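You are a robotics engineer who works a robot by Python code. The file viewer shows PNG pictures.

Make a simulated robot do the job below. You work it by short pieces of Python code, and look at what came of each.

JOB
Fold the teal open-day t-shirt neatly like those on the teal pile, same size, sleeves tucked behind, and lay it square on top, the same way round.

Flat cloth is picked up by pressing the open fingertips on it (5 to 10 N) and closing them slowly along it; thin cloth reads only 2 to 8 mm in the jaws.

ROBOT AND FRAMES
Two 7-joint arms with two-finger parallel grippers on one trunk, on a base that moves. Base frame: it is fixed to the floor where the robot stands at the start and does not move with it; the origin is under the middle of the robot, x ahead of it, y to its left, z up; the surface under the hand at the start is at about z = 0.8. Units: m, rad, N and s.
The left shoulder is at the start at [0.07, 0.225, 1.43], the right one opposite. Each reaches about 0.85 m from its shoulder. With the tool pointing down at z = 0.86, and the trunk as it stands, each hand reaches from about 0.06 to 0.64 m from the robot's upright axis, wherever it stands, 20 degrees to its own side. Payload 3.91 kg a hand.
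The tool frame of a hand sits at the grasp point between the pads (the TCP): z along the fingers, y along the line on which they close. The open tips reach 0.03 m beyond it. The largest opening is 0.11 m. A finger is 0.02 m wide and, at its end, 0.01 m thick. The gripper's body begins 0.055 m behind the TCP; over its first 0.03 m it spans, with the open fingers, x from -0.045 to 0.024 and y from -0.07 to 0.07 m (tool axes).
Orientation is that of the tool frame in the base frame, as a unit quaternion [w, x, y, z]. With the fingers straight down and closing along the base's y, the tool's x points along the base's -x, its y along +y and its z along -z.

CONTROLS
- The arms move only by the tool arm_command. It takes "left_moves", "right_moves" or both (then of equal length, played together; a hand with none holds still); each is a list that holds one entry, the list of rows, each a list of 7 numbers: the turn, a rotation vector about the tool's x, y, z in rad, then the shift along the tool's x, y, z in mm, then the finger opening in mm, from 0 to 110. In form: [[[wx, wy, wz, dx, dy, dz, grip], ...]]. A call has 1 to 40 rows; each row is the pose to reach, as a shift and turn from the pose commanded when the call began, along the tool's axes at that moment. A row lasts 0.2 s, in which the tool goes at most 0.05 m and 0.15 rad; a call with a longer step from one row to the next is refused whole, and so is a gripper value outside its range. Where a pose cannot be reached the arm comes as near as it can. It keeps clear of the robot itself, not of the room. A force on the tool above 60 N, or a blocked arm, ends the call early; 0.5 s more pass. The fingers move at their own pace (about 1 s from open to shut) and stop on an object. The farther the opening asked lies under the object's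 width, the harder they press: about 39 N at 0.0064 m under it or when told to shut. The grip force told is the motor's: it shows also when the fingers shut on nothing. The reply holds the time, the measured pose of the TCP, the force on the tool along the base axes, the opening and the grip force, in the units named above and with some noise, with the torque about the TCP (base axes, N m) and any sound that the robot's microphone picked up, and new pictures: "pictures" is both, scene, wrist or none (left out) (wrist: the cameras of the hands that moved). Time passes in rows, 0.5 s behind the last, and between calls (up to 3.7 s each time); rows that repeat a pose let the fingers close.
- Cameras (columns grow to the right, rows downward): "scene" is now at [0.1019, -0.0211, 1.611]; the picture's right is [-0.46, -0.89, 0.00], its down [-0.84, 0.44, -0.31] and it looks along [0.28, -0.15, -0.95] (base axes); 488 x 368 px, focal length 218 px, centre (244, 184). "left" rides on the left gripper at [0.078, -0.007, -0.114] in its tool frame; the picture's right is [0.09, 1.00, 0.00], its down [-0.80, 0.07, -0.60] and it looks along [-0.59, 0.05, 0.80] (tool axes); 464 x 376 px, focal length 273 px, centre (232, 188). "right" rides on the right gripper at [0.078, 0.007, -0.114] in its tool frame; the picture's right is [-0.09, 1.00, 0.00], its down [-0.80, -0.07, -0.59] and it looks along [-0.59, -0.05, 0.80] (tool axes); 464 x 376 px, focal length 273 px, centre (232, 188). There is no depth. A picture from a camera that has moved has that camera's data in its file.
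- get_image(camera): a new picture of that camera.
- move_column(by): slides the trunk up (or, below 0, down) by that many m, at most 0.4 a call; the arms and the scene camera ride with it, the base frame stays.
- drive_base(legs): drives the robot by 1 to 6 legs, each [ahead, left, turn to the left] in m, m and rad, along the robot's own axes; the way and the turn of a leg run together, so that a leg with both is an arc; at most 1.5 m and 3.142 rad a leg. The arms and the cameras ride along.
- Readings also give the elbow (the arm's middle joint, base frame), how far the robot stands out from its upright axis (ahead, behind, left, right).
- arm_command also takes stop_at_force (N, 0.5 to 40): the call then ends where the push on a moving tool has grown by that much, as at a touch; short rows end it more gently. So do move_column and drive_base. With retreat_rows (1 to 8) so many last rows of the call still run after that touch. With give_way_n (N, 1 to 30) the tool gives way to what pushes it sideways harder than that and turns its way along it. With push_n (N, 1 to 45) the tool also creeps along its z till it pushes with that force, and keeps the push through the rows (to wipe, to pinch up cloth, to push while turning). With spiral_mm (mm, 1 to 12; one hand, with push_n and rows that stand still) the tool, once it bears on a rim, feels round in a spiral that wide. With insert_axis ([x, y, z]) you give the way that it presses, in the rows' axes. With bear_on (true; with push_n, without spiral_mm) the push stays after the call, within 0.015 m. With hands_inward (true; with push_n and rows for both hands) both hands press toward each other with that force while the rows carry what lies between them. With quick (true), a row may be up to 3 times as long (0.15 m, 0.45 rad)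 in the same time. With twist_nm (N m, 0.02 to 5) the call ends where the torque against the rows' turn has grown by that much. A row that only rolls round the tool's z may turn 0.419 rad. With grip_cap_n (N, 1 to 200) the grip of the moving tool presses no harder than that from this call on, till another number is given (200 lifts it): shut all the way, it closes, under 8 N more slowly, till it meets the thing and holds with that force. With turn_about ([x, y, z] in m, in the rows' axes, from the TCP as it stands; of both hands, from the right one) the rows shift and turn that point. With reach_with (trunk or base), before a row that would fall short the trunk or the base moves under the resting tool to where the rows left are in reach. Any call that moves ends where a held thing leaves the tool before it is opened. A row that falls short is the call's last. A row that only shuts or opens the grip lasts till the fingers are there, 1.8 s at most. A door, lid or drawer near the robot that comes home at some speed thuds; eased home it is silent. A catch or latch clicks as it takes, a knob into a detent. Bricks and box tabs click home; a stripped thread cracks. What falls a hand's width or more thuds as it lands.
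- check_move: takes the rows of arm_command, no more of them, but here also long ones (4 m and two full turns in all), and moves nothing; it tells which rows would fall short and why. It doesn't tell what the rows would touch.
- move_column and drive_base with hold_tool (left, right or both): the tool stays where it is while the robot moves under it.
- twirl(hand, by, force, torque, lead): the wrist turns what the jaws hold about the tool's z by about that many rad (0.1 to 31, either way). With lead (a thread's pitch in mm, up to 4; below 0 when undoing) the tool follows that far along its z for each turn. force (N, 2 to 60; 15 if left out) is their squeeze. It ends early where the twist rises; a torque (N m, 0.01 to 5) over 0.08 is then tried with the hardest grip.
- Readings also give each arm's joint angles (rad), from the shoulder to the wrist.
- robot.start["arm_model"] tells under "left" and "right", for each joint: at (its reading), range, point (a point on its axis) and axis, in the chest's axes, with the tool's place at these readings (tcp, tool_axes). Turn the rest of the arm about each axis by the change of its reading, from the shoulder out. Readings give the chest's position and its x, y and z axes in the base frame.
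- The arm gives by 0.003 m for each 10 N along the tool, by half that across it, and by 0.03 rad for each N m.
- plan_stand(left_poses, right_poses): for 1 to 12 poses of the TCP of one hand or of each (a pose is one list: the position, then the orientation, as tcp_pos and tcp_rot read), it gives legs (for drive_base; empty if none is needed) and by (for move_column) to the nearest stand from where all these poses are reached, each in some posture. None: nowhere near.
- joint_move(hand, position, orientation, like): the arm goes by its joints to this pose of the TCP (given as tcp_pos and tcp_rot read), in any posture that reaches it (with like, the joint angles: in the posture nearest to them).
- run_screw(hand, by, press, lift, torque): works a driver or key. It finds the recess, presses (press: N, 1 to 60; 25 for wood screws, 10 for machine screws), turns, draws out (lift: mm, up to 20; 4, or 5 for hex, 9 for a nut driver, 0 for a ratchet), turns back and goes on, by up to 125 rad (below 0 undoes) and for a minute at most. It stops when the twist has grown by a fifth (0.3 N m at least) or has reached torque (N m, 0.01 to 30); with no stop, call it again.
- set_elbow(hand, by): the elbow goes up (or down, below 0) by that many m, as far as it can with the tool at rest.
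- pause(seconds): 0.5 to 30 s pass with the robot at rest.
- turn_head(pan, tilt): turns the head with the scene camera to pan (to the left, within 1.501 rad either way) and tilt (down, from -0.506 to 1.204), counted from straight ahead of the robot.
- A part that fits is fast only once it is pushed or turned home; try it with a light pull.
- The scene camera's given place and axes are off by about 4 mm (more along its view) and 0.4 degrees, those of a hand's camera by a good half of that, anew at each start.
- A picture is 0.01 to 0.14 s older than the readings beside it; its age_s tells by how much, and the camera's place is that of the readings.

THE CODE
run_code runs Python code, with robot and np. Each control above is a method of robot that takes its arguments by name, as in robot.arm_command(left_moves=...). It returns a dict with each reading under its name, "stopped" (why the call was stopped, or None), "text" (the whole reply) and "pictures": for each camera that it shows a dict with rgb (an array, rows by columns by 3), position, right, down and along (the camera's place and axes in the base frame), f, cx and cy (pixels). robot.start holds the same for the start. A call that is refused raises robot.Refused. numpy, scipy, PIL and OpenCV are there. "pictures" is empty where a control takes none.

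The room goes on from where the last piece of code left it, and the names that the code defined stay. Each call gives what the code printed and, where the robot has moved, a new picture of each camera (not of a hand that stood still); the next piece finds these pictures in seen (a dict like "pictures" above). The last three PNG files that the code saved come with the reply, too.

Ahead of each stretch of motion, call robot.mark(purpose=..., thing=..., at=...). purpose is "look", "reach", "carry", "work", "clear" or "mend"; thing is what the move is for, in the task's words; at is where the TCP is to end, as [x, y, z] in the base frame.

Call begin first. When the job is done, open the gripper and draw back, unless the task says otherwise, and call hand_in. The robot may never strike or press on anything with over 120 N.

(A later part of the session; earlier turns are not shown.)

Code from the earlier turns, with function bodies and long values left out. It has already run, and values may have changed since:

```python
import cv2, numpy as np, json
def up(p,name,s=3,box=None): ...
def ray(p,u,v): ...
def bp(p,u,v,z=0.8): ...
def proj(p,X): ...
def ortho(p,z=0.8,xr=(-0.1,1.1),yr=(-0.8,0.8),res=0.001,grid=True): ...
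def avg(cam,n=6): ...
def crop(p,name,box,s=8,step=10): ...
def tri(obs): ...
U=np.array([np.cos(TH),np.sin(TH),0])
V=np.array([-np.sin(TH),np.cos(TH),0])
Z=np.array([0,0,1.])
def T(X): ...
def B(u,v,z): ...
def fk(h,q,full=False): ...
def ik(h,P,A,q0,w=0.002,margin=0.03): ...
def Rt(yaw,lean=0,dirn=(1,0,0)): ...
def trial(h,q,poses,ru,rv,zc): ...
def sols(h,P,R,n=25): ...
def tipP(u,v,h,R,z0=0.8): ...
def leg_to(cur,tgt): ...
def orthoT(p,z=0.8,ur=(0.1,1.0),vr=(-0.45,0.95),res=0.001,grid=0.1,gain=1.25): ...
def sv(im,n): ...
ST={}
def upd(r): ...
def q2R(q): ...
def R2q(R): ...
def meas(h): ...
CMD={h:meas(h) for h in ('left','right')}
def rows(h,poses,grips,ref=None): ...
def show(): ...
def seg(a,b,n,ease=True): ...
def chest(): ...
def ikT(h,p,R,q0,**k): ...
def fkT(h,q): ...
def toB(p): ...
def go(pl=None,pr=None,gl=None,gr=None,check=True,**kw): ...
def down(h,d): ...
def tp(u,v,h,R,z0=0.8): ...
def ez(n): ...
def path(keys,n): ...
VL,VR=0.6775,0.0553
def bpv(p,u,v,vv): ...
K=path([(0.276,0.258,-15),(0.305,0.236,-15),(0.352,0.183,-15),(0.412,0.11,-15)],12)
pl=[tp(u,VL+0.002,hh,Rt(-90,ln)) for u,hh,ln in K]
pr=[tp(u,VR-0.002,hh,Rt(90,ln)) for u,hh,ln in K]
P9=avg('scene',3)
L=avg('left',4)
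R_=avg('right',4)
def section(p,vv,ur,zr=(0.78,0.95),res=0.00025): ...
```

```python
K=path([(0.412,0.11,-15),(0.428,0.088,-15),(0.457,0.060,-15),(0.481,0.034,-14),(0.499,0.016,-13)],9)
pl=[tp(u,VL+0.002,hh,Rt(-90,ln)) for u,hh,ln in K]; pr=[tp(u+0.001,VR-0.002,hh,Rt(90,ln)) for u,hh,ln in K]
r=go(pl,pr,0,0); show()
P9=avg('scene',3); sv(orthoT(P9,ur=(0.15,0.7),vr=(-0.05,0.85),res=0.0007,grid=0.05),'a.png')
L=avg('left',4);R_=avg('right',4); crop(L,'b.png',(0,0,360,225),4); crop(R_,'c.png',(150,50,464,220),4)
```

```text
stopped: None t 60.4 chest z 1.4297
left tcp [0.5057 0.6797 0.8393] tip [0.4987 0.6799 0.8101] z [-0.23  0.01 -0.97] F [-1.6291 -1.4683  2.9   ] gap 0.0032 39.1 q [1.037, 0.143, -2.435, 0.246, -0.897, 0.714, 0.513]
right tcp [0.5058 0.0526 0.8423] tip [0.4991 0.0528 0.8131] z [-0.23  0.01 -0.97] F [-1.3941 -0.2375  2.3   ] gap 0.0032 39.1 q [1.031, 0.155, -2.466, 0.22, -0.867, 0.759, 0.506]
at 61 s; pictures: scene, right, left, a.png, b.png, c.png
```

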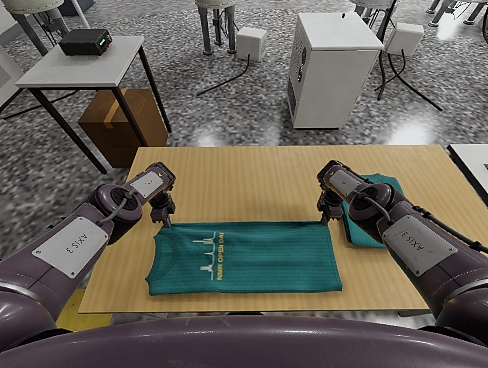

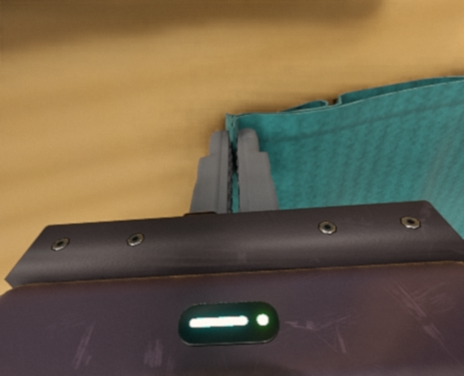

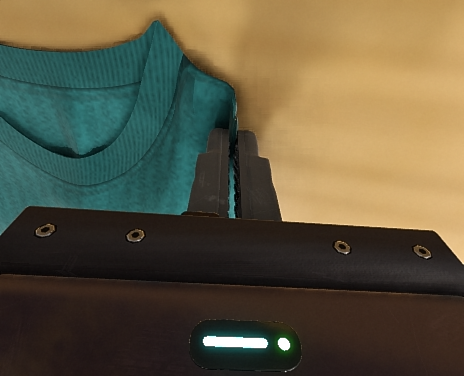

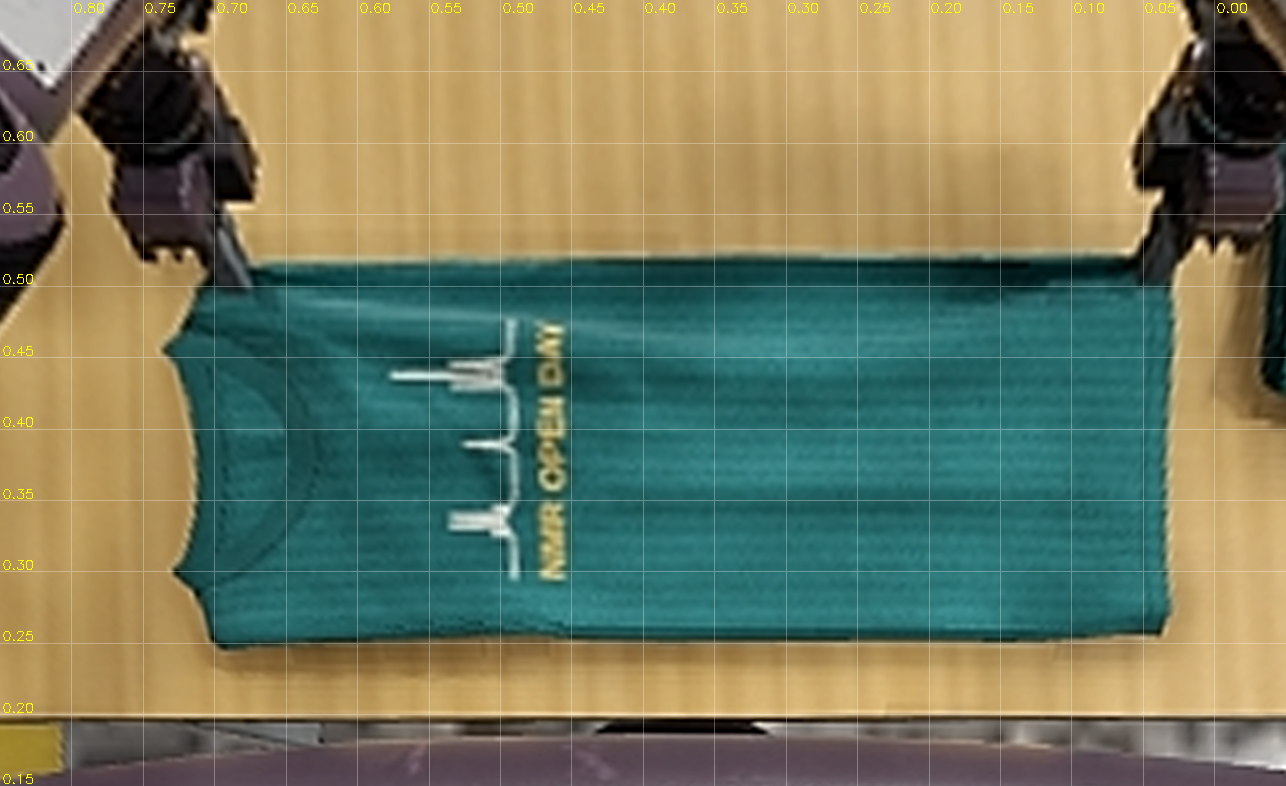

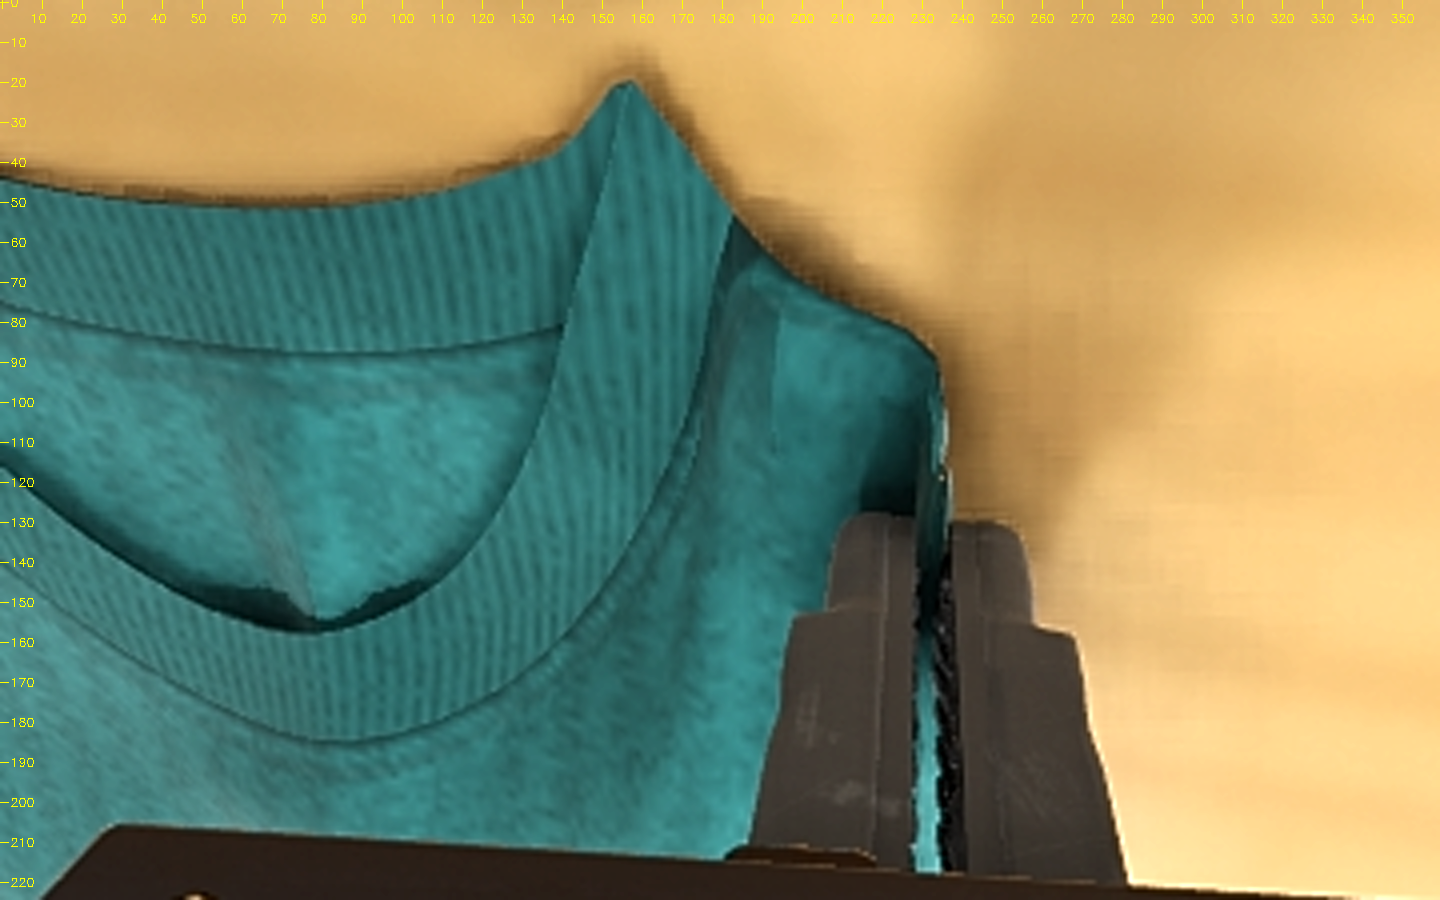

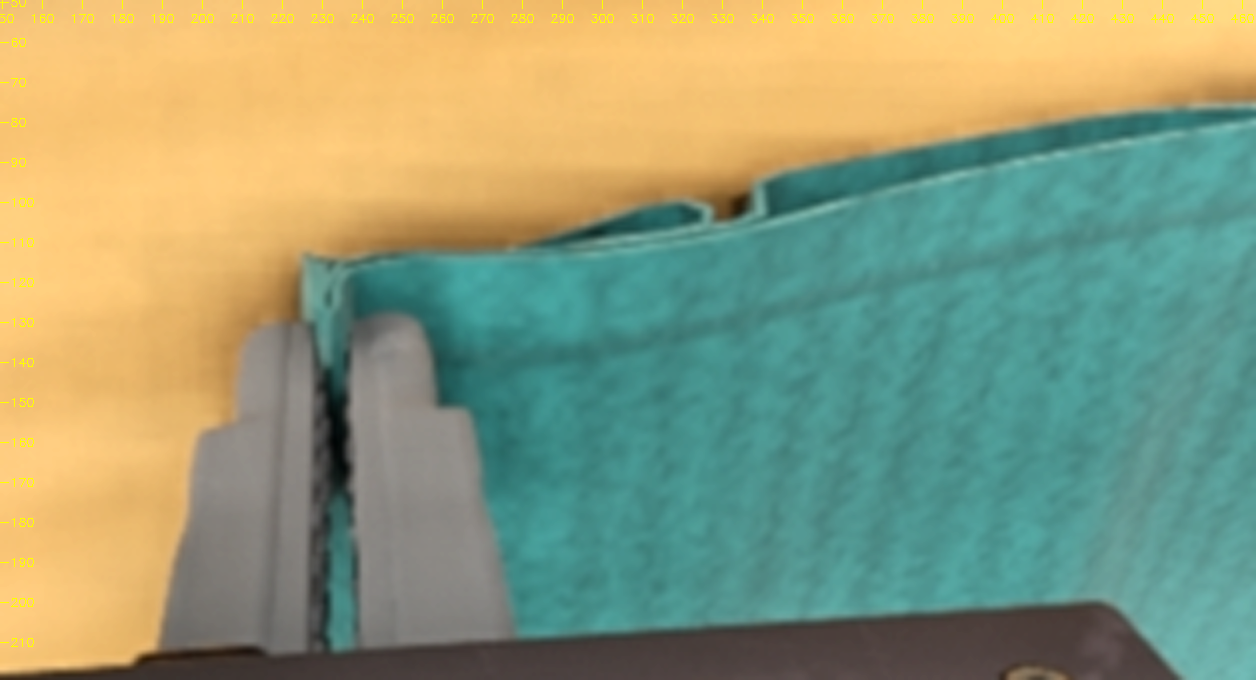

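```python
K=[(0.499,0.018,-12,20),(0.507,0.020,-9,20),(0.519,0.023,-5,20),(0.531,0.030,-2,22),(0.536,0.048,0,30),(0.530,0.072,0,40),(0.515,0.092,0,50)]
pl=[tp(u,VL+0.002,hh,Rt(-90,ln)) for u,hh,ln,g in K]; pr=[tp(u,VR-0.002,hh,Rt(90,ln)) for u,hh,ln,g in K]; g=[k[3] for k in K]
robot.mark(purpose="clear",thing="far fold of the teal t-shirt",at=toB(pr[-1][0]))
r=go(pl,pr,g,g); show()
P10=avg('scene',4); sv(orthoT(P10,z=0.808,ur=(0.15,0.7),vr=(-0.05,0.85),res=0.0006,grid=0.05),'a.png')
L=avg('left',3);R_=avg('right',3); up(R_,'b.png',3,(0,0,464,230)); up(L,'c.png',3,(0,0,464,230))
```

```text
stopped: None t 63.0 chest z 1.4304
left tcp [0.5119 0.679  0.9179] tip [0.5119 0.6793 0.8879] z [-0.    0.01 -1.  ] F [-0.5136 -0.6901  0.7   ] gap 0.0497 0.1 q [1.255, 0.679, -1.93, 1.134, -0.963, -0.01, 0.508]
right tcp [0.5105 0.0527 0.9212] tip [0.5105 0.0527 0.8912] z [ 0.  0. -1.] F [ 0.8324 -1.9383  1.9   ] gap 0.0504 0.1 q [1.243, 0.707, -1.894, 1.112, -0.977, 0.0, 0.445]
at 63 s; pictures: scene, right, left, a.png, b.png, c.png
```

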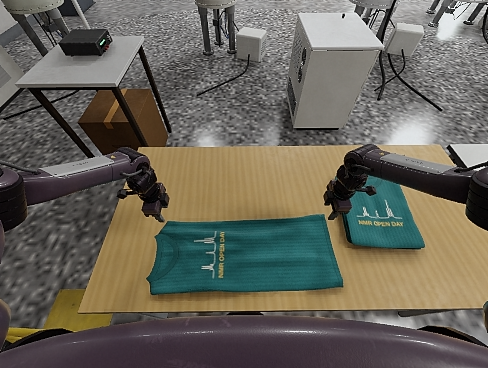

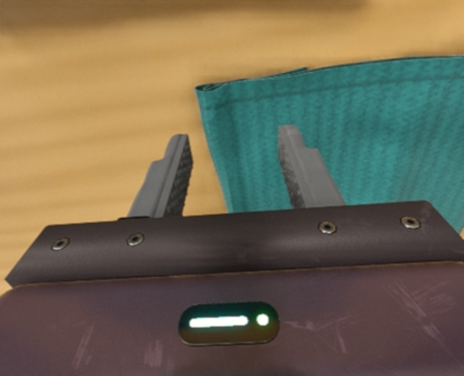

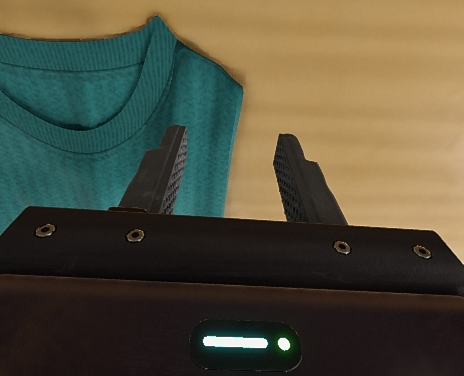

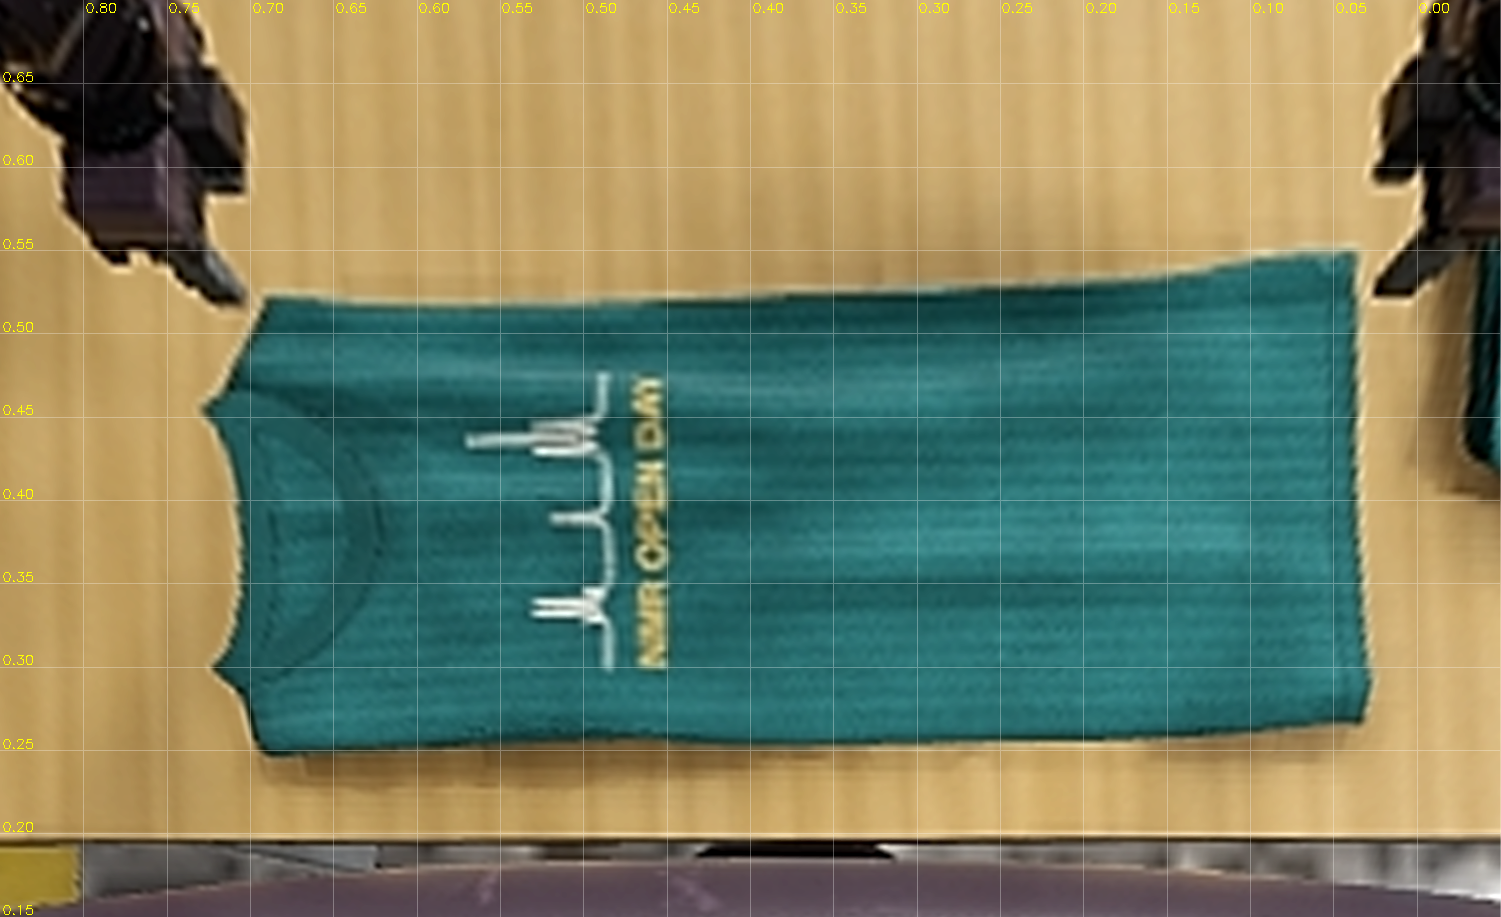

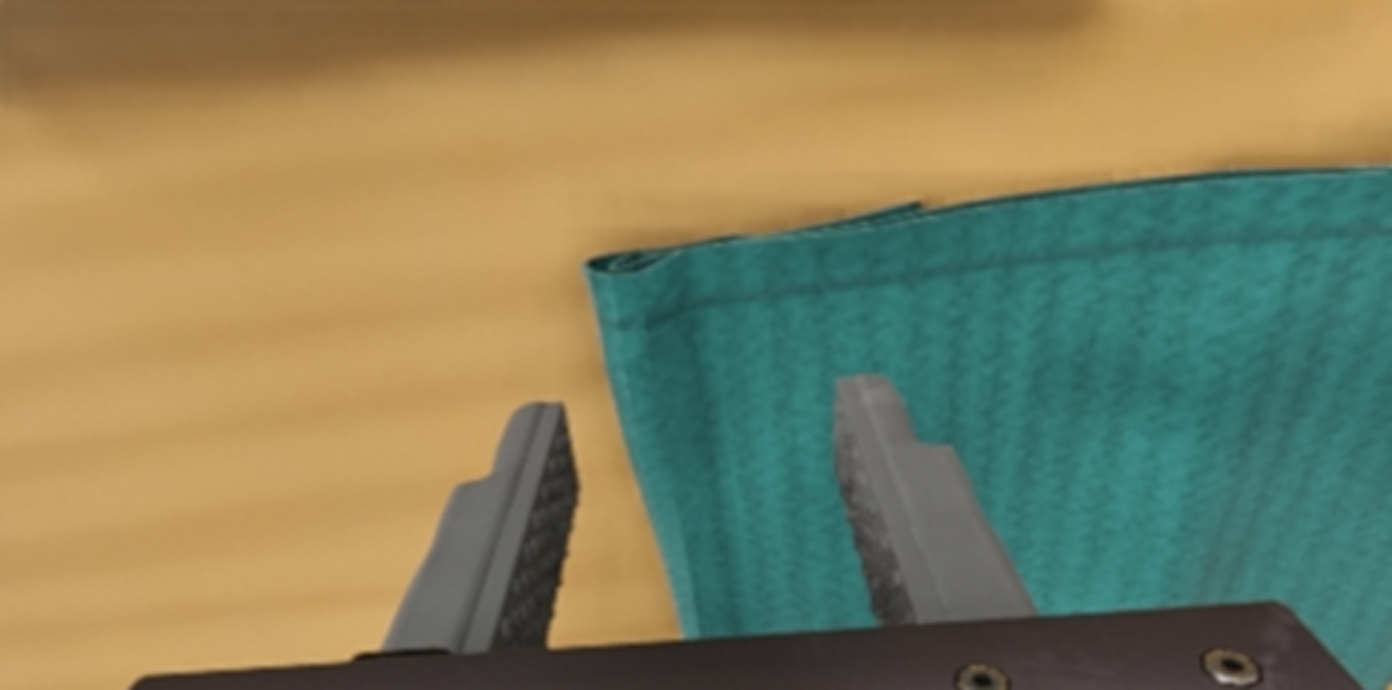

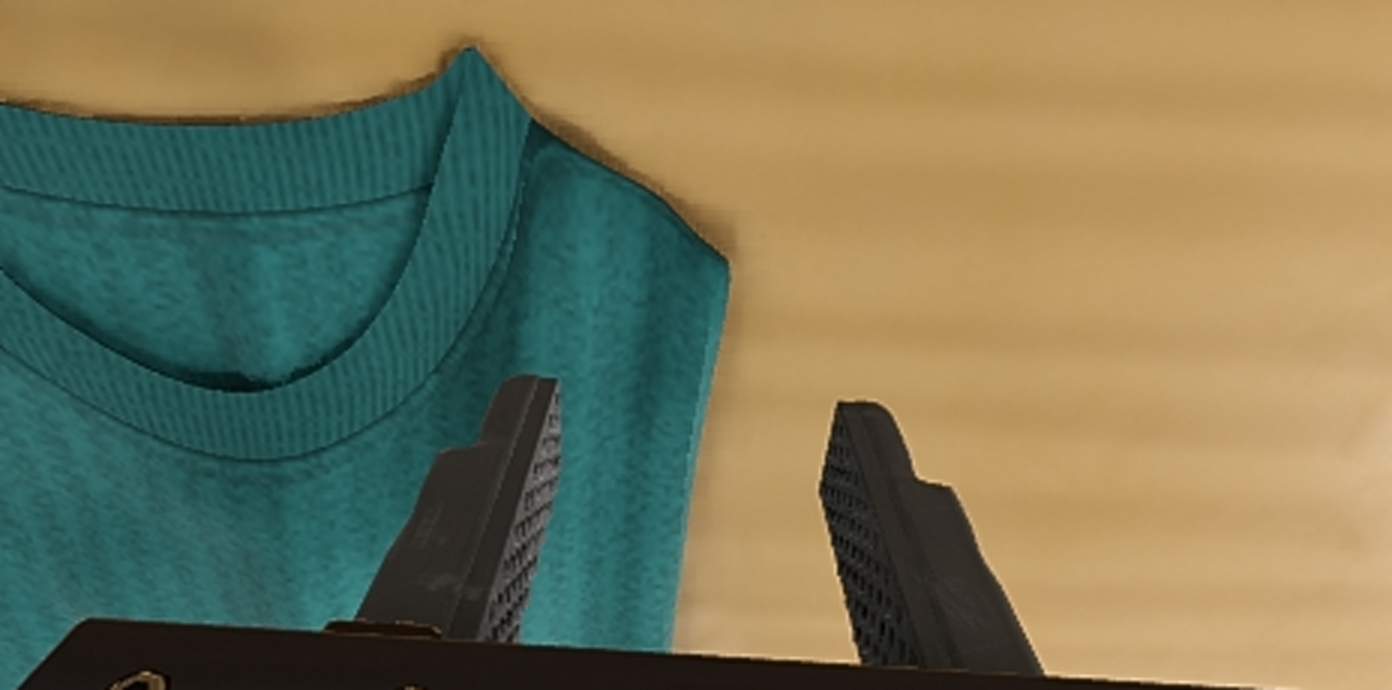

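```python
print('neck far',T(bp(L,470/3,46/3,0.804)),'sh far',T(bp(L,730/3,265/3,0.806)),'hem far',T(bp(R_,587/3,263/3,0.807)),'hem mid',T(bp(R_,463,56,0.804)))
CU,CV,YAW0,HS=0.386,0.366,2.2,0.10
def pair(cu,cv,h,yaw,lean=0,hs=HS,z0=0.8):
    a=np.radians(yaw); e=np.array([np.cos(a),np.sin(a),0]); d=np.array([-np.sin(a),np.cos(a),0])  # d: toward the collar
    c=np.array([cu,cv,0]); out=[]
    for sg,y in ((-1,yaw),(1,yaw+180)):
        R=Rt(y,lean,d); p=c+sg*hs*e; out.append(tp(p[0],p[1],h,R,z0))
    return out
gl,gr=pair(CU,CV,0.03,YAW0)
n=16
def arc(a,b,n,up_=0.02):
    s=seg(a,b,n); t=ez(n)
    return [(np.array([p[0],p[1],a[0][2]+(b[0][2]-a[0][2])*tt**3]),R) for (p,R),tt in zip(s,t)]
pl=arc(CMD['left'],gl,n); pr=arc(CMD['right'],gr,n)
print(robot.check_move(left_moves=[rows('left',pl,[60]*n)],right_moves=[rows('right',pr,[60]*n)])['text'])
keys=[(CU,CV,0.003,YAW0,0),(CU,CV,0.2,YAW0,0),(CU+0.01,CV,0.33,YAW0,0),(CU+0.05,CV,0.38,-15,3),(0.52,0.372,0.405,-55,15),(0.66,0.375,0.41,-88,30),(0.79,0.375,0.41,-90,40),(0.79,0.375,0.34,-90,40),(0.6,0.375,0.22,-90,40),(0.42,0.375,0.06,-90,40)]
al=pl[3::4]+[pair(*k)[0] for k in keys]; ar=pr[3::4]+[pair(*k)[1] for k in keys]
try: print(robot.check_move(left_moves=[rows('left',al,[60]*len(al))],right_moves=[rows('right',ar,[60]*len(ar))])['text'])
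except robot.Refused as e: print(e)
for h,ps in (('left',al),('right',ar)):
    q=ST[h+'_joint angles']
    for p,R in ps:
        q,e,er=ikT(h,p,R,q); print(h,p.round(2),round(e*1000),round(np.degrees(er)),q.round(2))
```

```text
neck far [0.4534 0.7368 0.804 ] sh far [0.5202 0.6926 0.806 ] hem far [0.5396 0.0391 0.807 ] hem mid [0.3306 0.0346 0.804 ]
every row is in reach
left hand would fall short: row 7, 8, 9, 10, 11, 12, 13, 14 (row 7: joint 6 at its end (1 is at the shoulder); short by 0.083 m and 0.0 rad; another posture of the arm reaches the last pose; with reach_with the robot looks for a place from which the rows are in reach)
left [0.47 0.62 0.92] 0 0 [ 1.2   0.7  -1.84  1.34 -1.01 -0.16  0.96]
left [0.4  0.52 0.91] 0 0 [ 1.07  0.61 -1.74  1.55 -1.08 -0.39  1.68]
left [0.33 0.43 0.89] 0 0 [ 0.88  0.4  -1.66  1.53 -1.14 -0.61  2.32]
left [0.29 0.36 0.86] 0 0 [ 0.73  0.22 -1.63  1.41 -1.12 -0.75  2.64]
left [0.29 0.36 0.83] 0 0 [ 0.71  0.2  -1.67  1.32 -1.02 -0.73  2.56]
left [0.29 0.36 1.03] 17 9 [ 1.01  0.36 -1.54  1.88 -1.44 -0.5   2.97]
left [0.3  0.36 1.16] 34 17 [ 1.48  0.4  -1.56  1.99 -1.44  0.04  2.97]
left [0.34 0.39 1.21] 7 3 [ 1.87  0.3  -1.71  2.02 -1.44  0.26  2.97]
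left [0.46 0.45 1.23] 0 0 [ 2.03  0.34 -1.9   1.86 -1.43  0.14  2.08]
left [0.64 0.47 1.24] 0 0 [ 2.04  0.31 -2.18  1.45 -0.96  0.02  1.19]
left [0.77 0.48 1.23] 0 0 [ 1.85  0.08 -2.3   0.86 -0.73  0.1   0.99]
left [0.77 0.48 1.16] 0 0 [ 1.72  0.06 -2.33  0.8  -0.64  0.05  0.99]
left [0.58 0.48 1.04] 0 0 [ 1.73  0.29 -2.41  1.61 -0.58 -0.55  1.27]
left [0.4  0.48 0.88] 0 0 [ 1.28  0.24 -2.54  1.67 -0.31 -1.04  1.21]
right [0.51 0.12 0.92] 0 0 [ 1.27  0.59 -1.95  1.15 -0.98 -0.02  0.28]
right [0.5  0.21 0.91] 0 0 [ 1.3   0.38 -2.03  1.15 -0.96 -0.02  0.02]
right [0.49 0.31 0.89] 0 0 [ 1.26  0.09 -2.16  0.98 -0.9   0.06 -0.29]
right [0.49 0.37 0.86] 0 0 [ 1.18 -0.17 -2.3   0.7  -0.84  0.19 -0.52]
right [0.49 0.37 0.83] 0 0 [ 1.07 -0.25 -2.38  0.5  -0.8   0.27 -0.55]
right [0.49 0.37 1.03] 0 0 [ 1.6   0.05 -2.11  1.29 -1.05  0.17 -0.33]
right [0.5  0.37 1.16] 0 0 [ 1.84  0.11 -1.98  1.41 -1.24  0.33 -0.32]
right [0.53 0.34 1.21] 0 0 [ 1.89  0.2  -1.93  1.34 -1.3   0.38 -0.18]
right [0.57 0.29 1.23] 0 0 [ 1.86  0.46 -1.82  1.47 -1.24  0.17  0.43]
right [0.65 0.27 1.24] 0 0 [ 1.8   0.39 -1.81  1.35 -1.16 -0.18  0.91]
right [0.77 0.28 1.23] 0 0 [ 1.72  0.12 -1.92  0.76 -0.89 -0.1   0.7 ]
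right [0.77 0.28 1.16] 0 0 [ 1.59  0.1  -1.96  0.71 -0.78 -0.13  0.69]
right [0.58 0.28 1.04] 0 0 [ 1.52  0.45 -2.09  1.59 -0.68 -0.67  0.99]
right [0.4  0.28 0.88] 0 0 [ 1.25  0.28 -2.48  1.66 -0.26 -1.05  1.1 ]
at 63 s; pictures: scene
```

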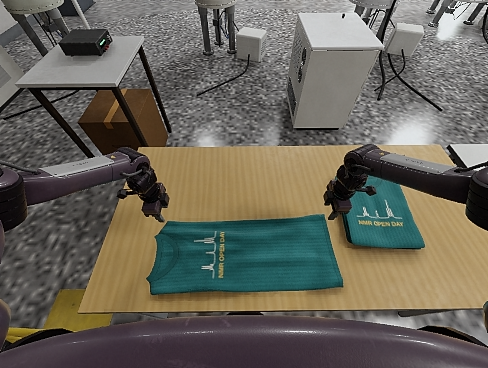

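```python
def pair2(cu,cv,h,yaw,lnL,lnR,hs=HS):
    return pair(cu,cv,h,yaw,lnL,hs)[0],pair(cu,cv,h,yaw,lnR,hs)[1]
def test(keys,label,model=True):
    al=pl[3::4]+[pair2(*k)[0] for k in keys]; ar=pr[3::4]+[pair2(*k)[1] for k in keys]
    try: t=robot.check_move(left_moves=[rows('left',al,[60]*len(al))],right_moves=[rows('right',ar,[60]*len(ar))])['text']
    except robot.Refused as e: t=str(e)
    print(label,'->',t[:330])
    if model:
      for h,ps in (('left',al),('right',ar)):
        q=ST[h+'_joint angles'];o=[]
        for i,(p,R) in enumerate(ps):
            q,e,er=ikT(h,p,R,q); o.append((round(e*1000),round(np.degrees(er))))
            if i==7: qq=q
        print('   ',h,o[4:],qq.round(2))
for dv in (0,0.08,0.15):
  for lnL in (0,-15,-30):
    keys=[(CU,CV,0.003,YAW0,0,0),(CU,CV+dv*0.3,0.1,YAW0,lnL*0.3,0),(CU,CV+dv*0.6,0.2,YAW0,lnL*0.6,0),(CU+0.01,CV+dv,0.33,YAW0,lnL,0),(CU+0.05,CV+dv,0.38,-15,lnL,3),(0.52,0.372+dv*0.6,0.405,-55,lnL*0.3+10,15),(0.66,0.375,0.41,-88,30,30),(0.79,0.375,0.41,-90,40,40)]
    test(keys,(dv,lnL))
```

```text
(0, 0) -> left hand would fall short: row 8, 9, 10, 11, 12 (row 8: joint 6 at its end (1 is at the shoulder); short by 0.083 m and 0.0 rad; another posture of the arm reaches the last pose; with reach_with the robot looks for a place from which the rows are in reach)
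    left [(0, 0), (0, 0), (17, 9), (34, 17), (5, 2), (0, 0), (0, 0), (0, 0)] [ 1.48  0.4  -1.56  1.99 -1.44  0.04  2.97]
    right [(0, 0), (0, 0), (0, 0), (0, 0), (0, 0), (0, 0), (0, 0), (0, 0)] [ 1.84  0.11 -1.98  1.41 -1.24  0.33 -0.32]
(0, -15) -> left hand would fall short: row 8, 9, 10, 11, 12 (row 8: the arm would meet the robot's body; short by 0.051 m and 0.035 rad; another posture of the arm reaches the last pose; with reach_with the robot looks for a place from which the rows are in reach)
    left [(0, 0), (0, 0), (5, 3), (20, 10), (0, 0), (0, 0), (0, 0), (0, 0)] [ 1.11  0.61 -1.25  2.2  -1.44 -0.21  2.97]
    right [(0, 0), (0, 0), (0, 0), (0, 0), (0, 0), (0, 0), (0, 0), (0, 0)] [ 1.84  0.11 -1.98  1.41 -1.24  0.33 -0.32]
(0, -30) -> every row is in reach
    left [(0, 0), (0, 0), (0, 0), (1, 0), (0, 0), (0, 0), (0, 0), (0, 0)] [ 0.83  0.68 -1.    2.32 -1.44 -0.32  2.97]
    right [(0, 0), (0, 0), (0, 0), (0, 0), (0, 0), (0, 0), (0, 0), (0, 0)] [ 1.84  0.11 -1.98  1.41 -1.24  0.33 -0.32]
(0.08, 0) -> left hand would fall short: row 8, 9, 10, 11, 12 (row 8: joint 6 at its end (1 is at the shoulder); short by 0.082 m and 0.0 rad; another posture of the arm reaches the last pose; with reach_with the robot looks for a place from which the rows are in reach)
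    left [(0, 0), (0, 0), (13, 7), (27, 13), (0, 0), (0, 0), (0, 0), (0, 0)] [ 1.5   0.71 -1.57  2.23 -1.44  0.02  2.97]
    right [(0, 0), (0, 0), (0, 0), (0, 0), (0, 0), (0, 0), (0, 0), (0, 0)] [ 1.8  -0.14 -1.95  1.14 -1.28  0.37 -0.32]
(0.08, -15) -> left hand would fall short: row 8, 9, 10, 11, 12 (row 8: the arm would meet the robot's body; short by 0.078 m and 0.052 rad; another posture of the arm reaches the last pose; with reach_with the robot looks for a place from which the rows are in reach)
    left [(0, 0), (0, 0), (1, 1), (10, 5), (0, 0), (0, 0), (0, 0), (0, 0)] [ 1.16  0.88 -1.24  2.37 -1.44 -0.12  2.97]
    right [(0, 0), (0, 0), (0, 0), (0, 0), (0, 0), (0, 0), (0, 0), (0, 0)] [ 1.8  -0.14 -1.95  1.14 -1.28  0.37 -0.32]
(0.08, -30) -> every row is in reach
    left [(0, 0), (0, 0), (0, 0), (0, 0), (0, 0), (0, 0), (0, 0), (0, 0)] [ 1.    1.1  -1.16  2.44 -1.18 -0.1   2.82]
    right [(0, 0), (0, 0), (0, 0), (0, 0), (0, 0), (0, 0), (0, 0), (0, 0)] [ 1.8  -0.14 -1.95  1.14 -1.28  0.37 -0.32]
(0.15, 0) -> left hand would fall short: row 8, 9, 10, 11, 12 (row 8: joint 6 at its end (1 is at the shoulder); short by 0.081 m and 0.0 rad; another posture of the arm reaches the last pose; with reach_with the robot looks for a place from which the rows are in reach)
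right hand would fall short: row 8 (row 8: the arm would meet the robot'
    left [(0, 0), (0, 0), (8, 4), (15, 7), (0, 0), (0, 0), (0, 0), (0, 0)] [ 1.6   0.93 -1.65  2.37 -1.44  0.02  2.97]
    right [(0, 0), (0, 0), (0, 0), (3, 1), (0, 0), (0, 0), (0, 0), (0, 0)] [ 1.66 -0.37 -1.79  0.77 -1.44  0.23 -0.47]
(0.15, -15) -> right hand would fall short: row 8 (row 8: the arm would meet the robot's body; short by 0.012 m and 0.0 rad; another posture of the arm reaches the last pose; with reach_with the robot looks for a place from which the rows are in reach)
    left [(0, 0), (0, 0), (0, 0), (0, 0), (0, 0), (0, 0), (0, 0), (0, 0)] [ 1.19  1.11 -1.23  2.45 -1.44 -0.05  2.92]
    right [(0, 0), (0, 0), (0, 0), (3, 1), (0, 0), (0, 0), (0, 0), (0, 0)] [ 1.66 -0.37 -1.79  0.77 -1.44  0.23 -0.47]
(0.15, -30) -> right hand would fall short: row 8 (row 8: the arm would meet the robot's body; short by 0.012 m and 0.0 rad; another posture of the arm reaches the last pose; with reach_with the robot looks for a place from which the rows are in reach)
    left [(0, 0), (0, 0), (0, 0), (0, 0), (0, 0), (0, 0), (0, 0), (0, 0)] [ 1.03  1.41 -1.2   2.46 -1.07  0.08  2.61]
    right [(0, 0), (0, 0), (0, 0), (3, 1), (0, 0), (0, 0), (0, 0), (0, 0)] [ 1.66 -0.37 -1.79  0.77 -1.44  0.23 -0.47]
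at 63 s; pictures: scene
```

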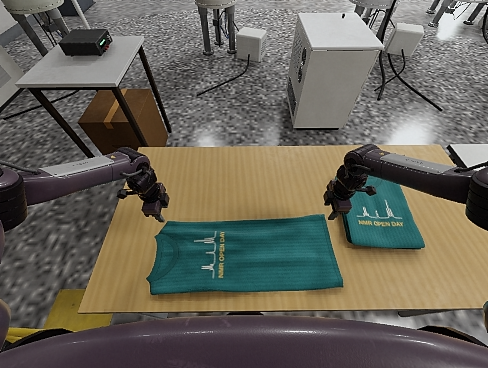

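```python
CV=0.368
gl,gr=pair(CU,CV,0.02,YAW0)
pl=arc(CMD['left'],gl,n); pr=arc(CMD['right'],gr,n)
robot.mark(purpose="reach",thing="mid-line of the teal t-shirt",at=toB(gr[0]-[0,0,0.016]))
r=go(pl,pr,[55,60]+[60]*(n-2),[55,60]+[60]*(n-2)); show()
L=avg('left',3);R_=avg('right',3)
sv(np.vstack([orthoT(R_,z=0.808,ur=(0.42,0.6),vr=(0.2,0.55),res=0.0004,grid=0.05),orthoT(L,z=0.808,ur=(0.18,0.36),vr=(0.2,0.55),res=0.0004,grid=0.05)]),'a.png')
```

```text
stopped: None t 67.5 chest z 1.4305
left tcp [0.2838 0.3639 0.8446] tip [0.2837 0.3642 0.8146] z [-0.01  0.01 -1.  ] F [-1.0168 -0.4315  2.3   ] gap 0.0596 0.1 q [0.709, 0.206, -1.639, 1.363, -1.082, -0.761, 2.613]
right tcp [0.4834 0.3706 0.8503] tip [0.4834 0.3708 0.8203] z [-0.    0.01 -1.  ] F [-1.2273  0.5512  1.8   ] gap 0.0603 0.1 q [1.129, -0.147, -2.199, 0.677, -0.878, 0.112, -0.604]
at 68 s; pictures: scene, right, left, a.png
```

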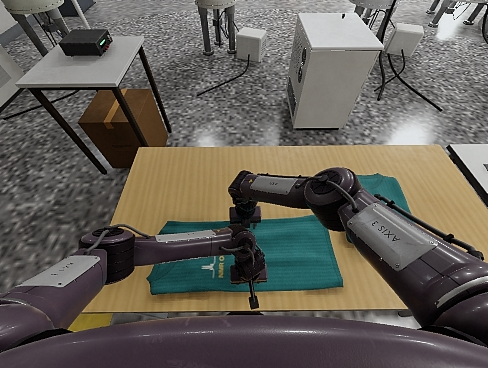

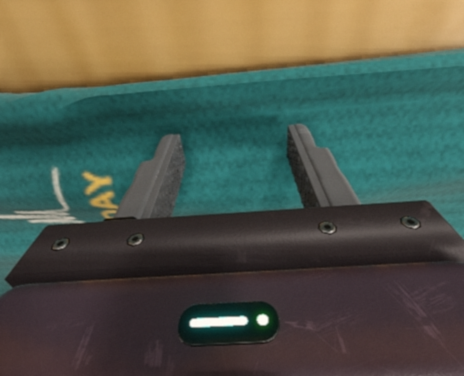

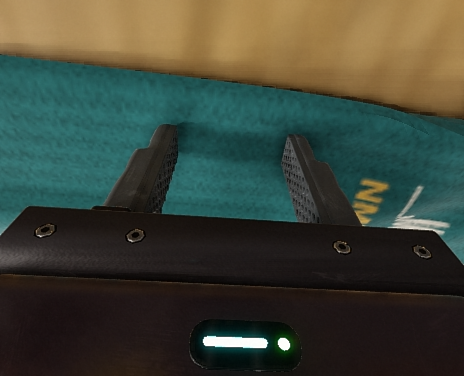

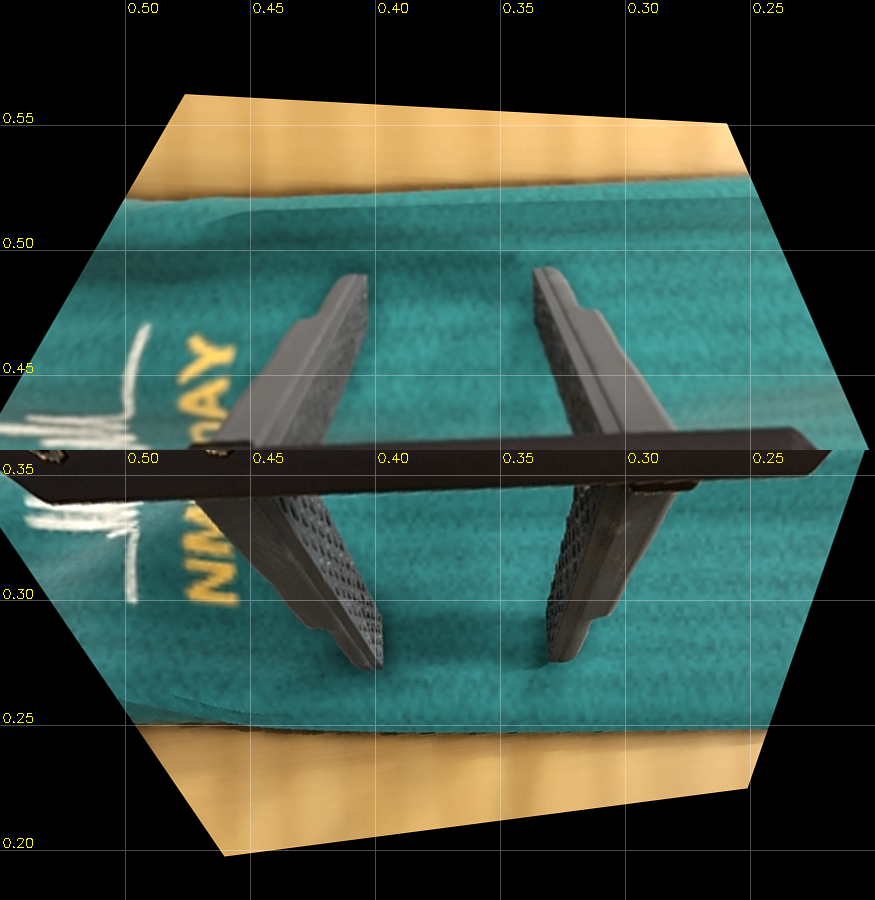

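```python
robot.mark(purpose="work",thing="pinch the mid-line of the teal t-shirt",at=toB(gr[0]-[0,0,0.016]))
zl=[[[0,0,0,0,0,d,60] for d in (3,6,8,9,9,9,9)]]; zr=[[[0,0,0,0,0,d,60] for d in (5,10,13,14.5,14.5,14.5,14.5)]]
r=upd(robot.arm_command(left_moves=zl,right_moves=zr,push_n=8.5)); show()
FL,FR=ST['left_contact_force'][2],ST['right_contact_force'][2]
if min(FL,FR)>6.5:
    gs=[54,48,42,36,30,24,17,0]
    z=[[[0,0,0,0,0,0,g] for g in gs]]
    r=upd(robot.arm_command(left_moves=z,right_moves=z,push_n=8.5)); show()
L=avg('left',3);R_=avg('right',3); up(R_,'b.png',3,(0,0,464,230)); up(L,'c.png',3,(0,0,464,230))
```

```text
stopped: None t 69.2 chest z 1.4306
left tcp [0.2841 0.3638 0.8346] tip [0.284  0.364  0.8046] z [-0.    0.01 -1.  ] F [-1.0133 -0.1153  7.7   ] gap 0.0596 0.1 q [0.7, 0.199, -1.651, 1.328, -1.042, -0.75, 2.576]
right tcp [0.4835 0.3713 0.8351] tip [0.4835 0.3715 0.8051] z [-0.    0.01 -1.  ] F [-1.0072 -2.4239  6.5   ] gap 0.0603 0.0 q [1.072, -0.201, -2.234, 0.548, -0.859, 0.155, -0.635]
at 69 s; pictures: scene, right, left, b.png, c.png
```

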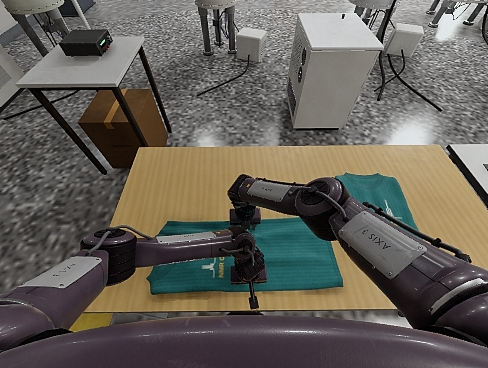

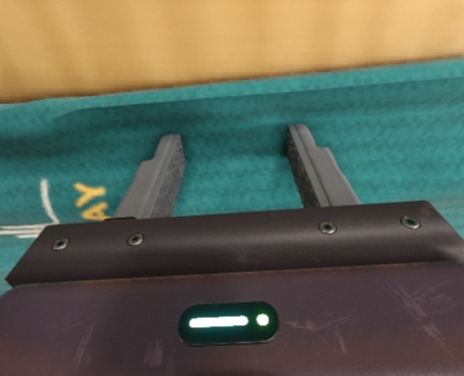

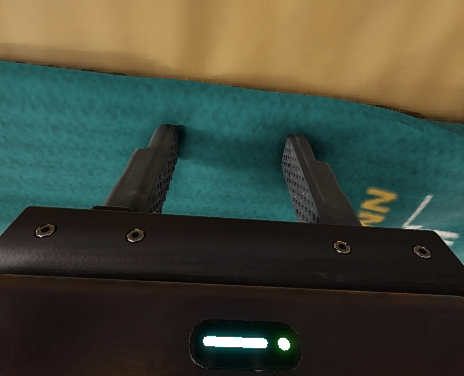

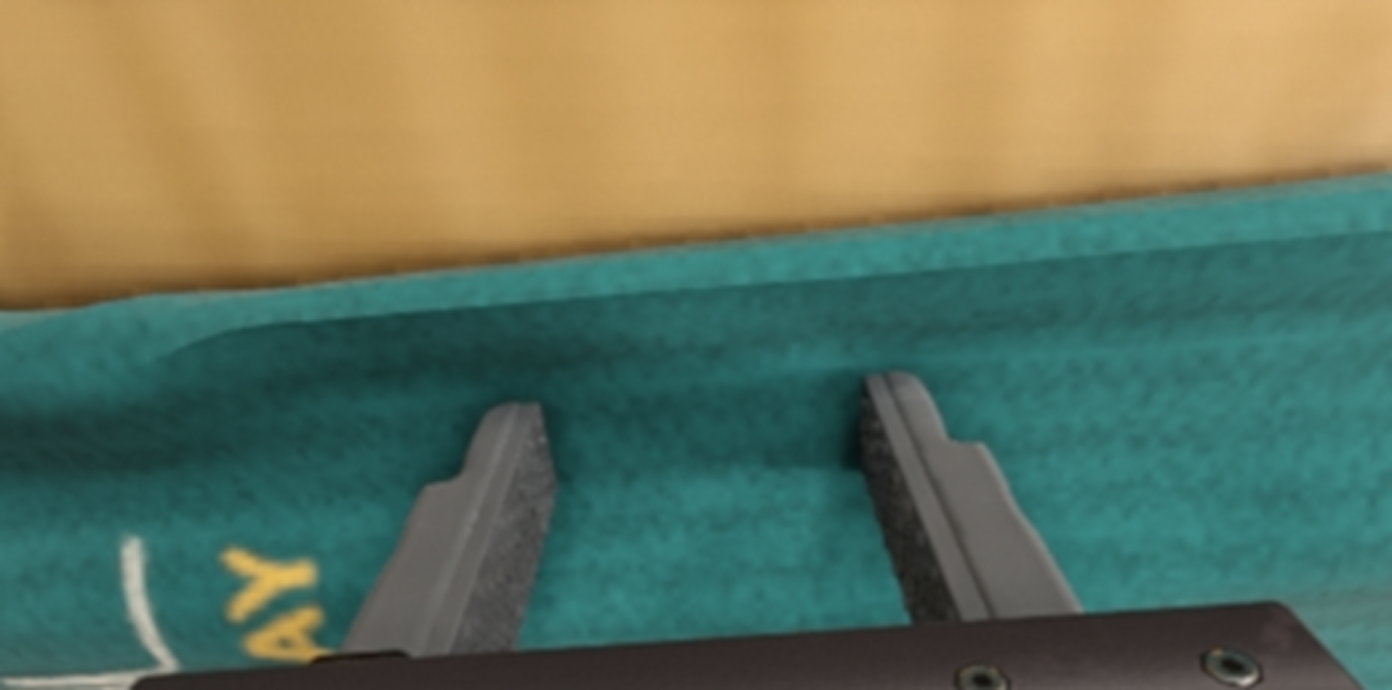

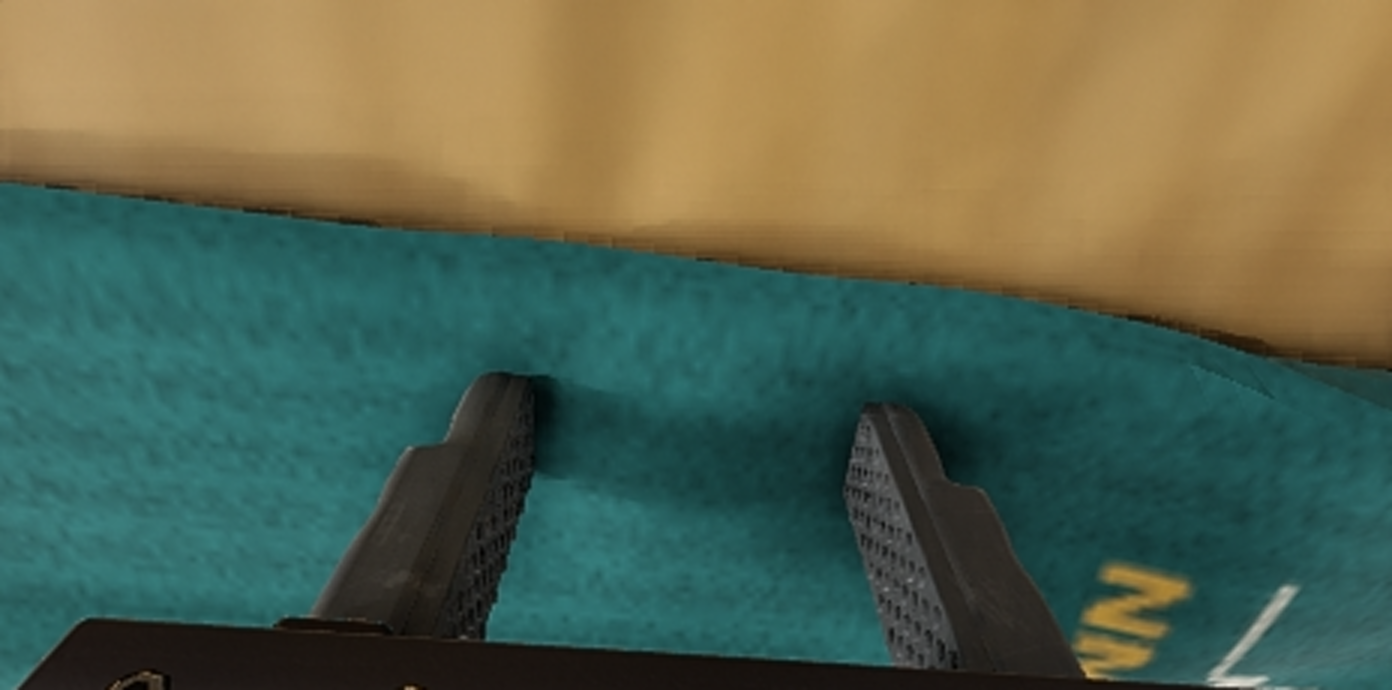

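```python
gs=[60,54,48,42,36,30,24,17,0]
zl=[[[0,0,0,0,0,0.5,g] for g in gs]]; zr=[[[0,0,0,0,0,0.9,g] for g in gs]]
r=upd(robot.arm_command(left_moves=zl,right_moves=zr,push_n=8.5)); show()
L=avg('left',3);R_=avg('right',3); up(R_,'b.png',3,(0,0,464,230)); up(L,'c.png',3,(0,0,464,230))
P11=avg('scene',3); sv(orthoT(P11,z=0.808,ur=(0.15,0.7),vr=(-0.05,0.85),res=0.0007,grid=0.05),'a.png')
```

```text
stopped: None t 78.6 chest z 1.4305
left tcp [0.2839 0.3634 0.8344] tip [0.2837 0.3636 0.8044] z [-0.01  0.01 -1.  ] F [-0.1634 -0.4726  8.7   ] gap 0.0083 12.0 q [0.698, 0.199, -1.648, 1.326, -1.042, -0.75, 2.567]
right tcp [0.4843 0.3716 0.8359] tip [0.4842 0.3717 0.8059] z [-0.  0. -1.] F [ 0.193  -2.5637  7.2   ] gap 0.0085 14.7 q [1.072, -0.208, -2.236, 0.538, -0.862, 0.159, -0.642]
at 79 s; pictures: scene, right, left, b.png, c.png, a.png
```

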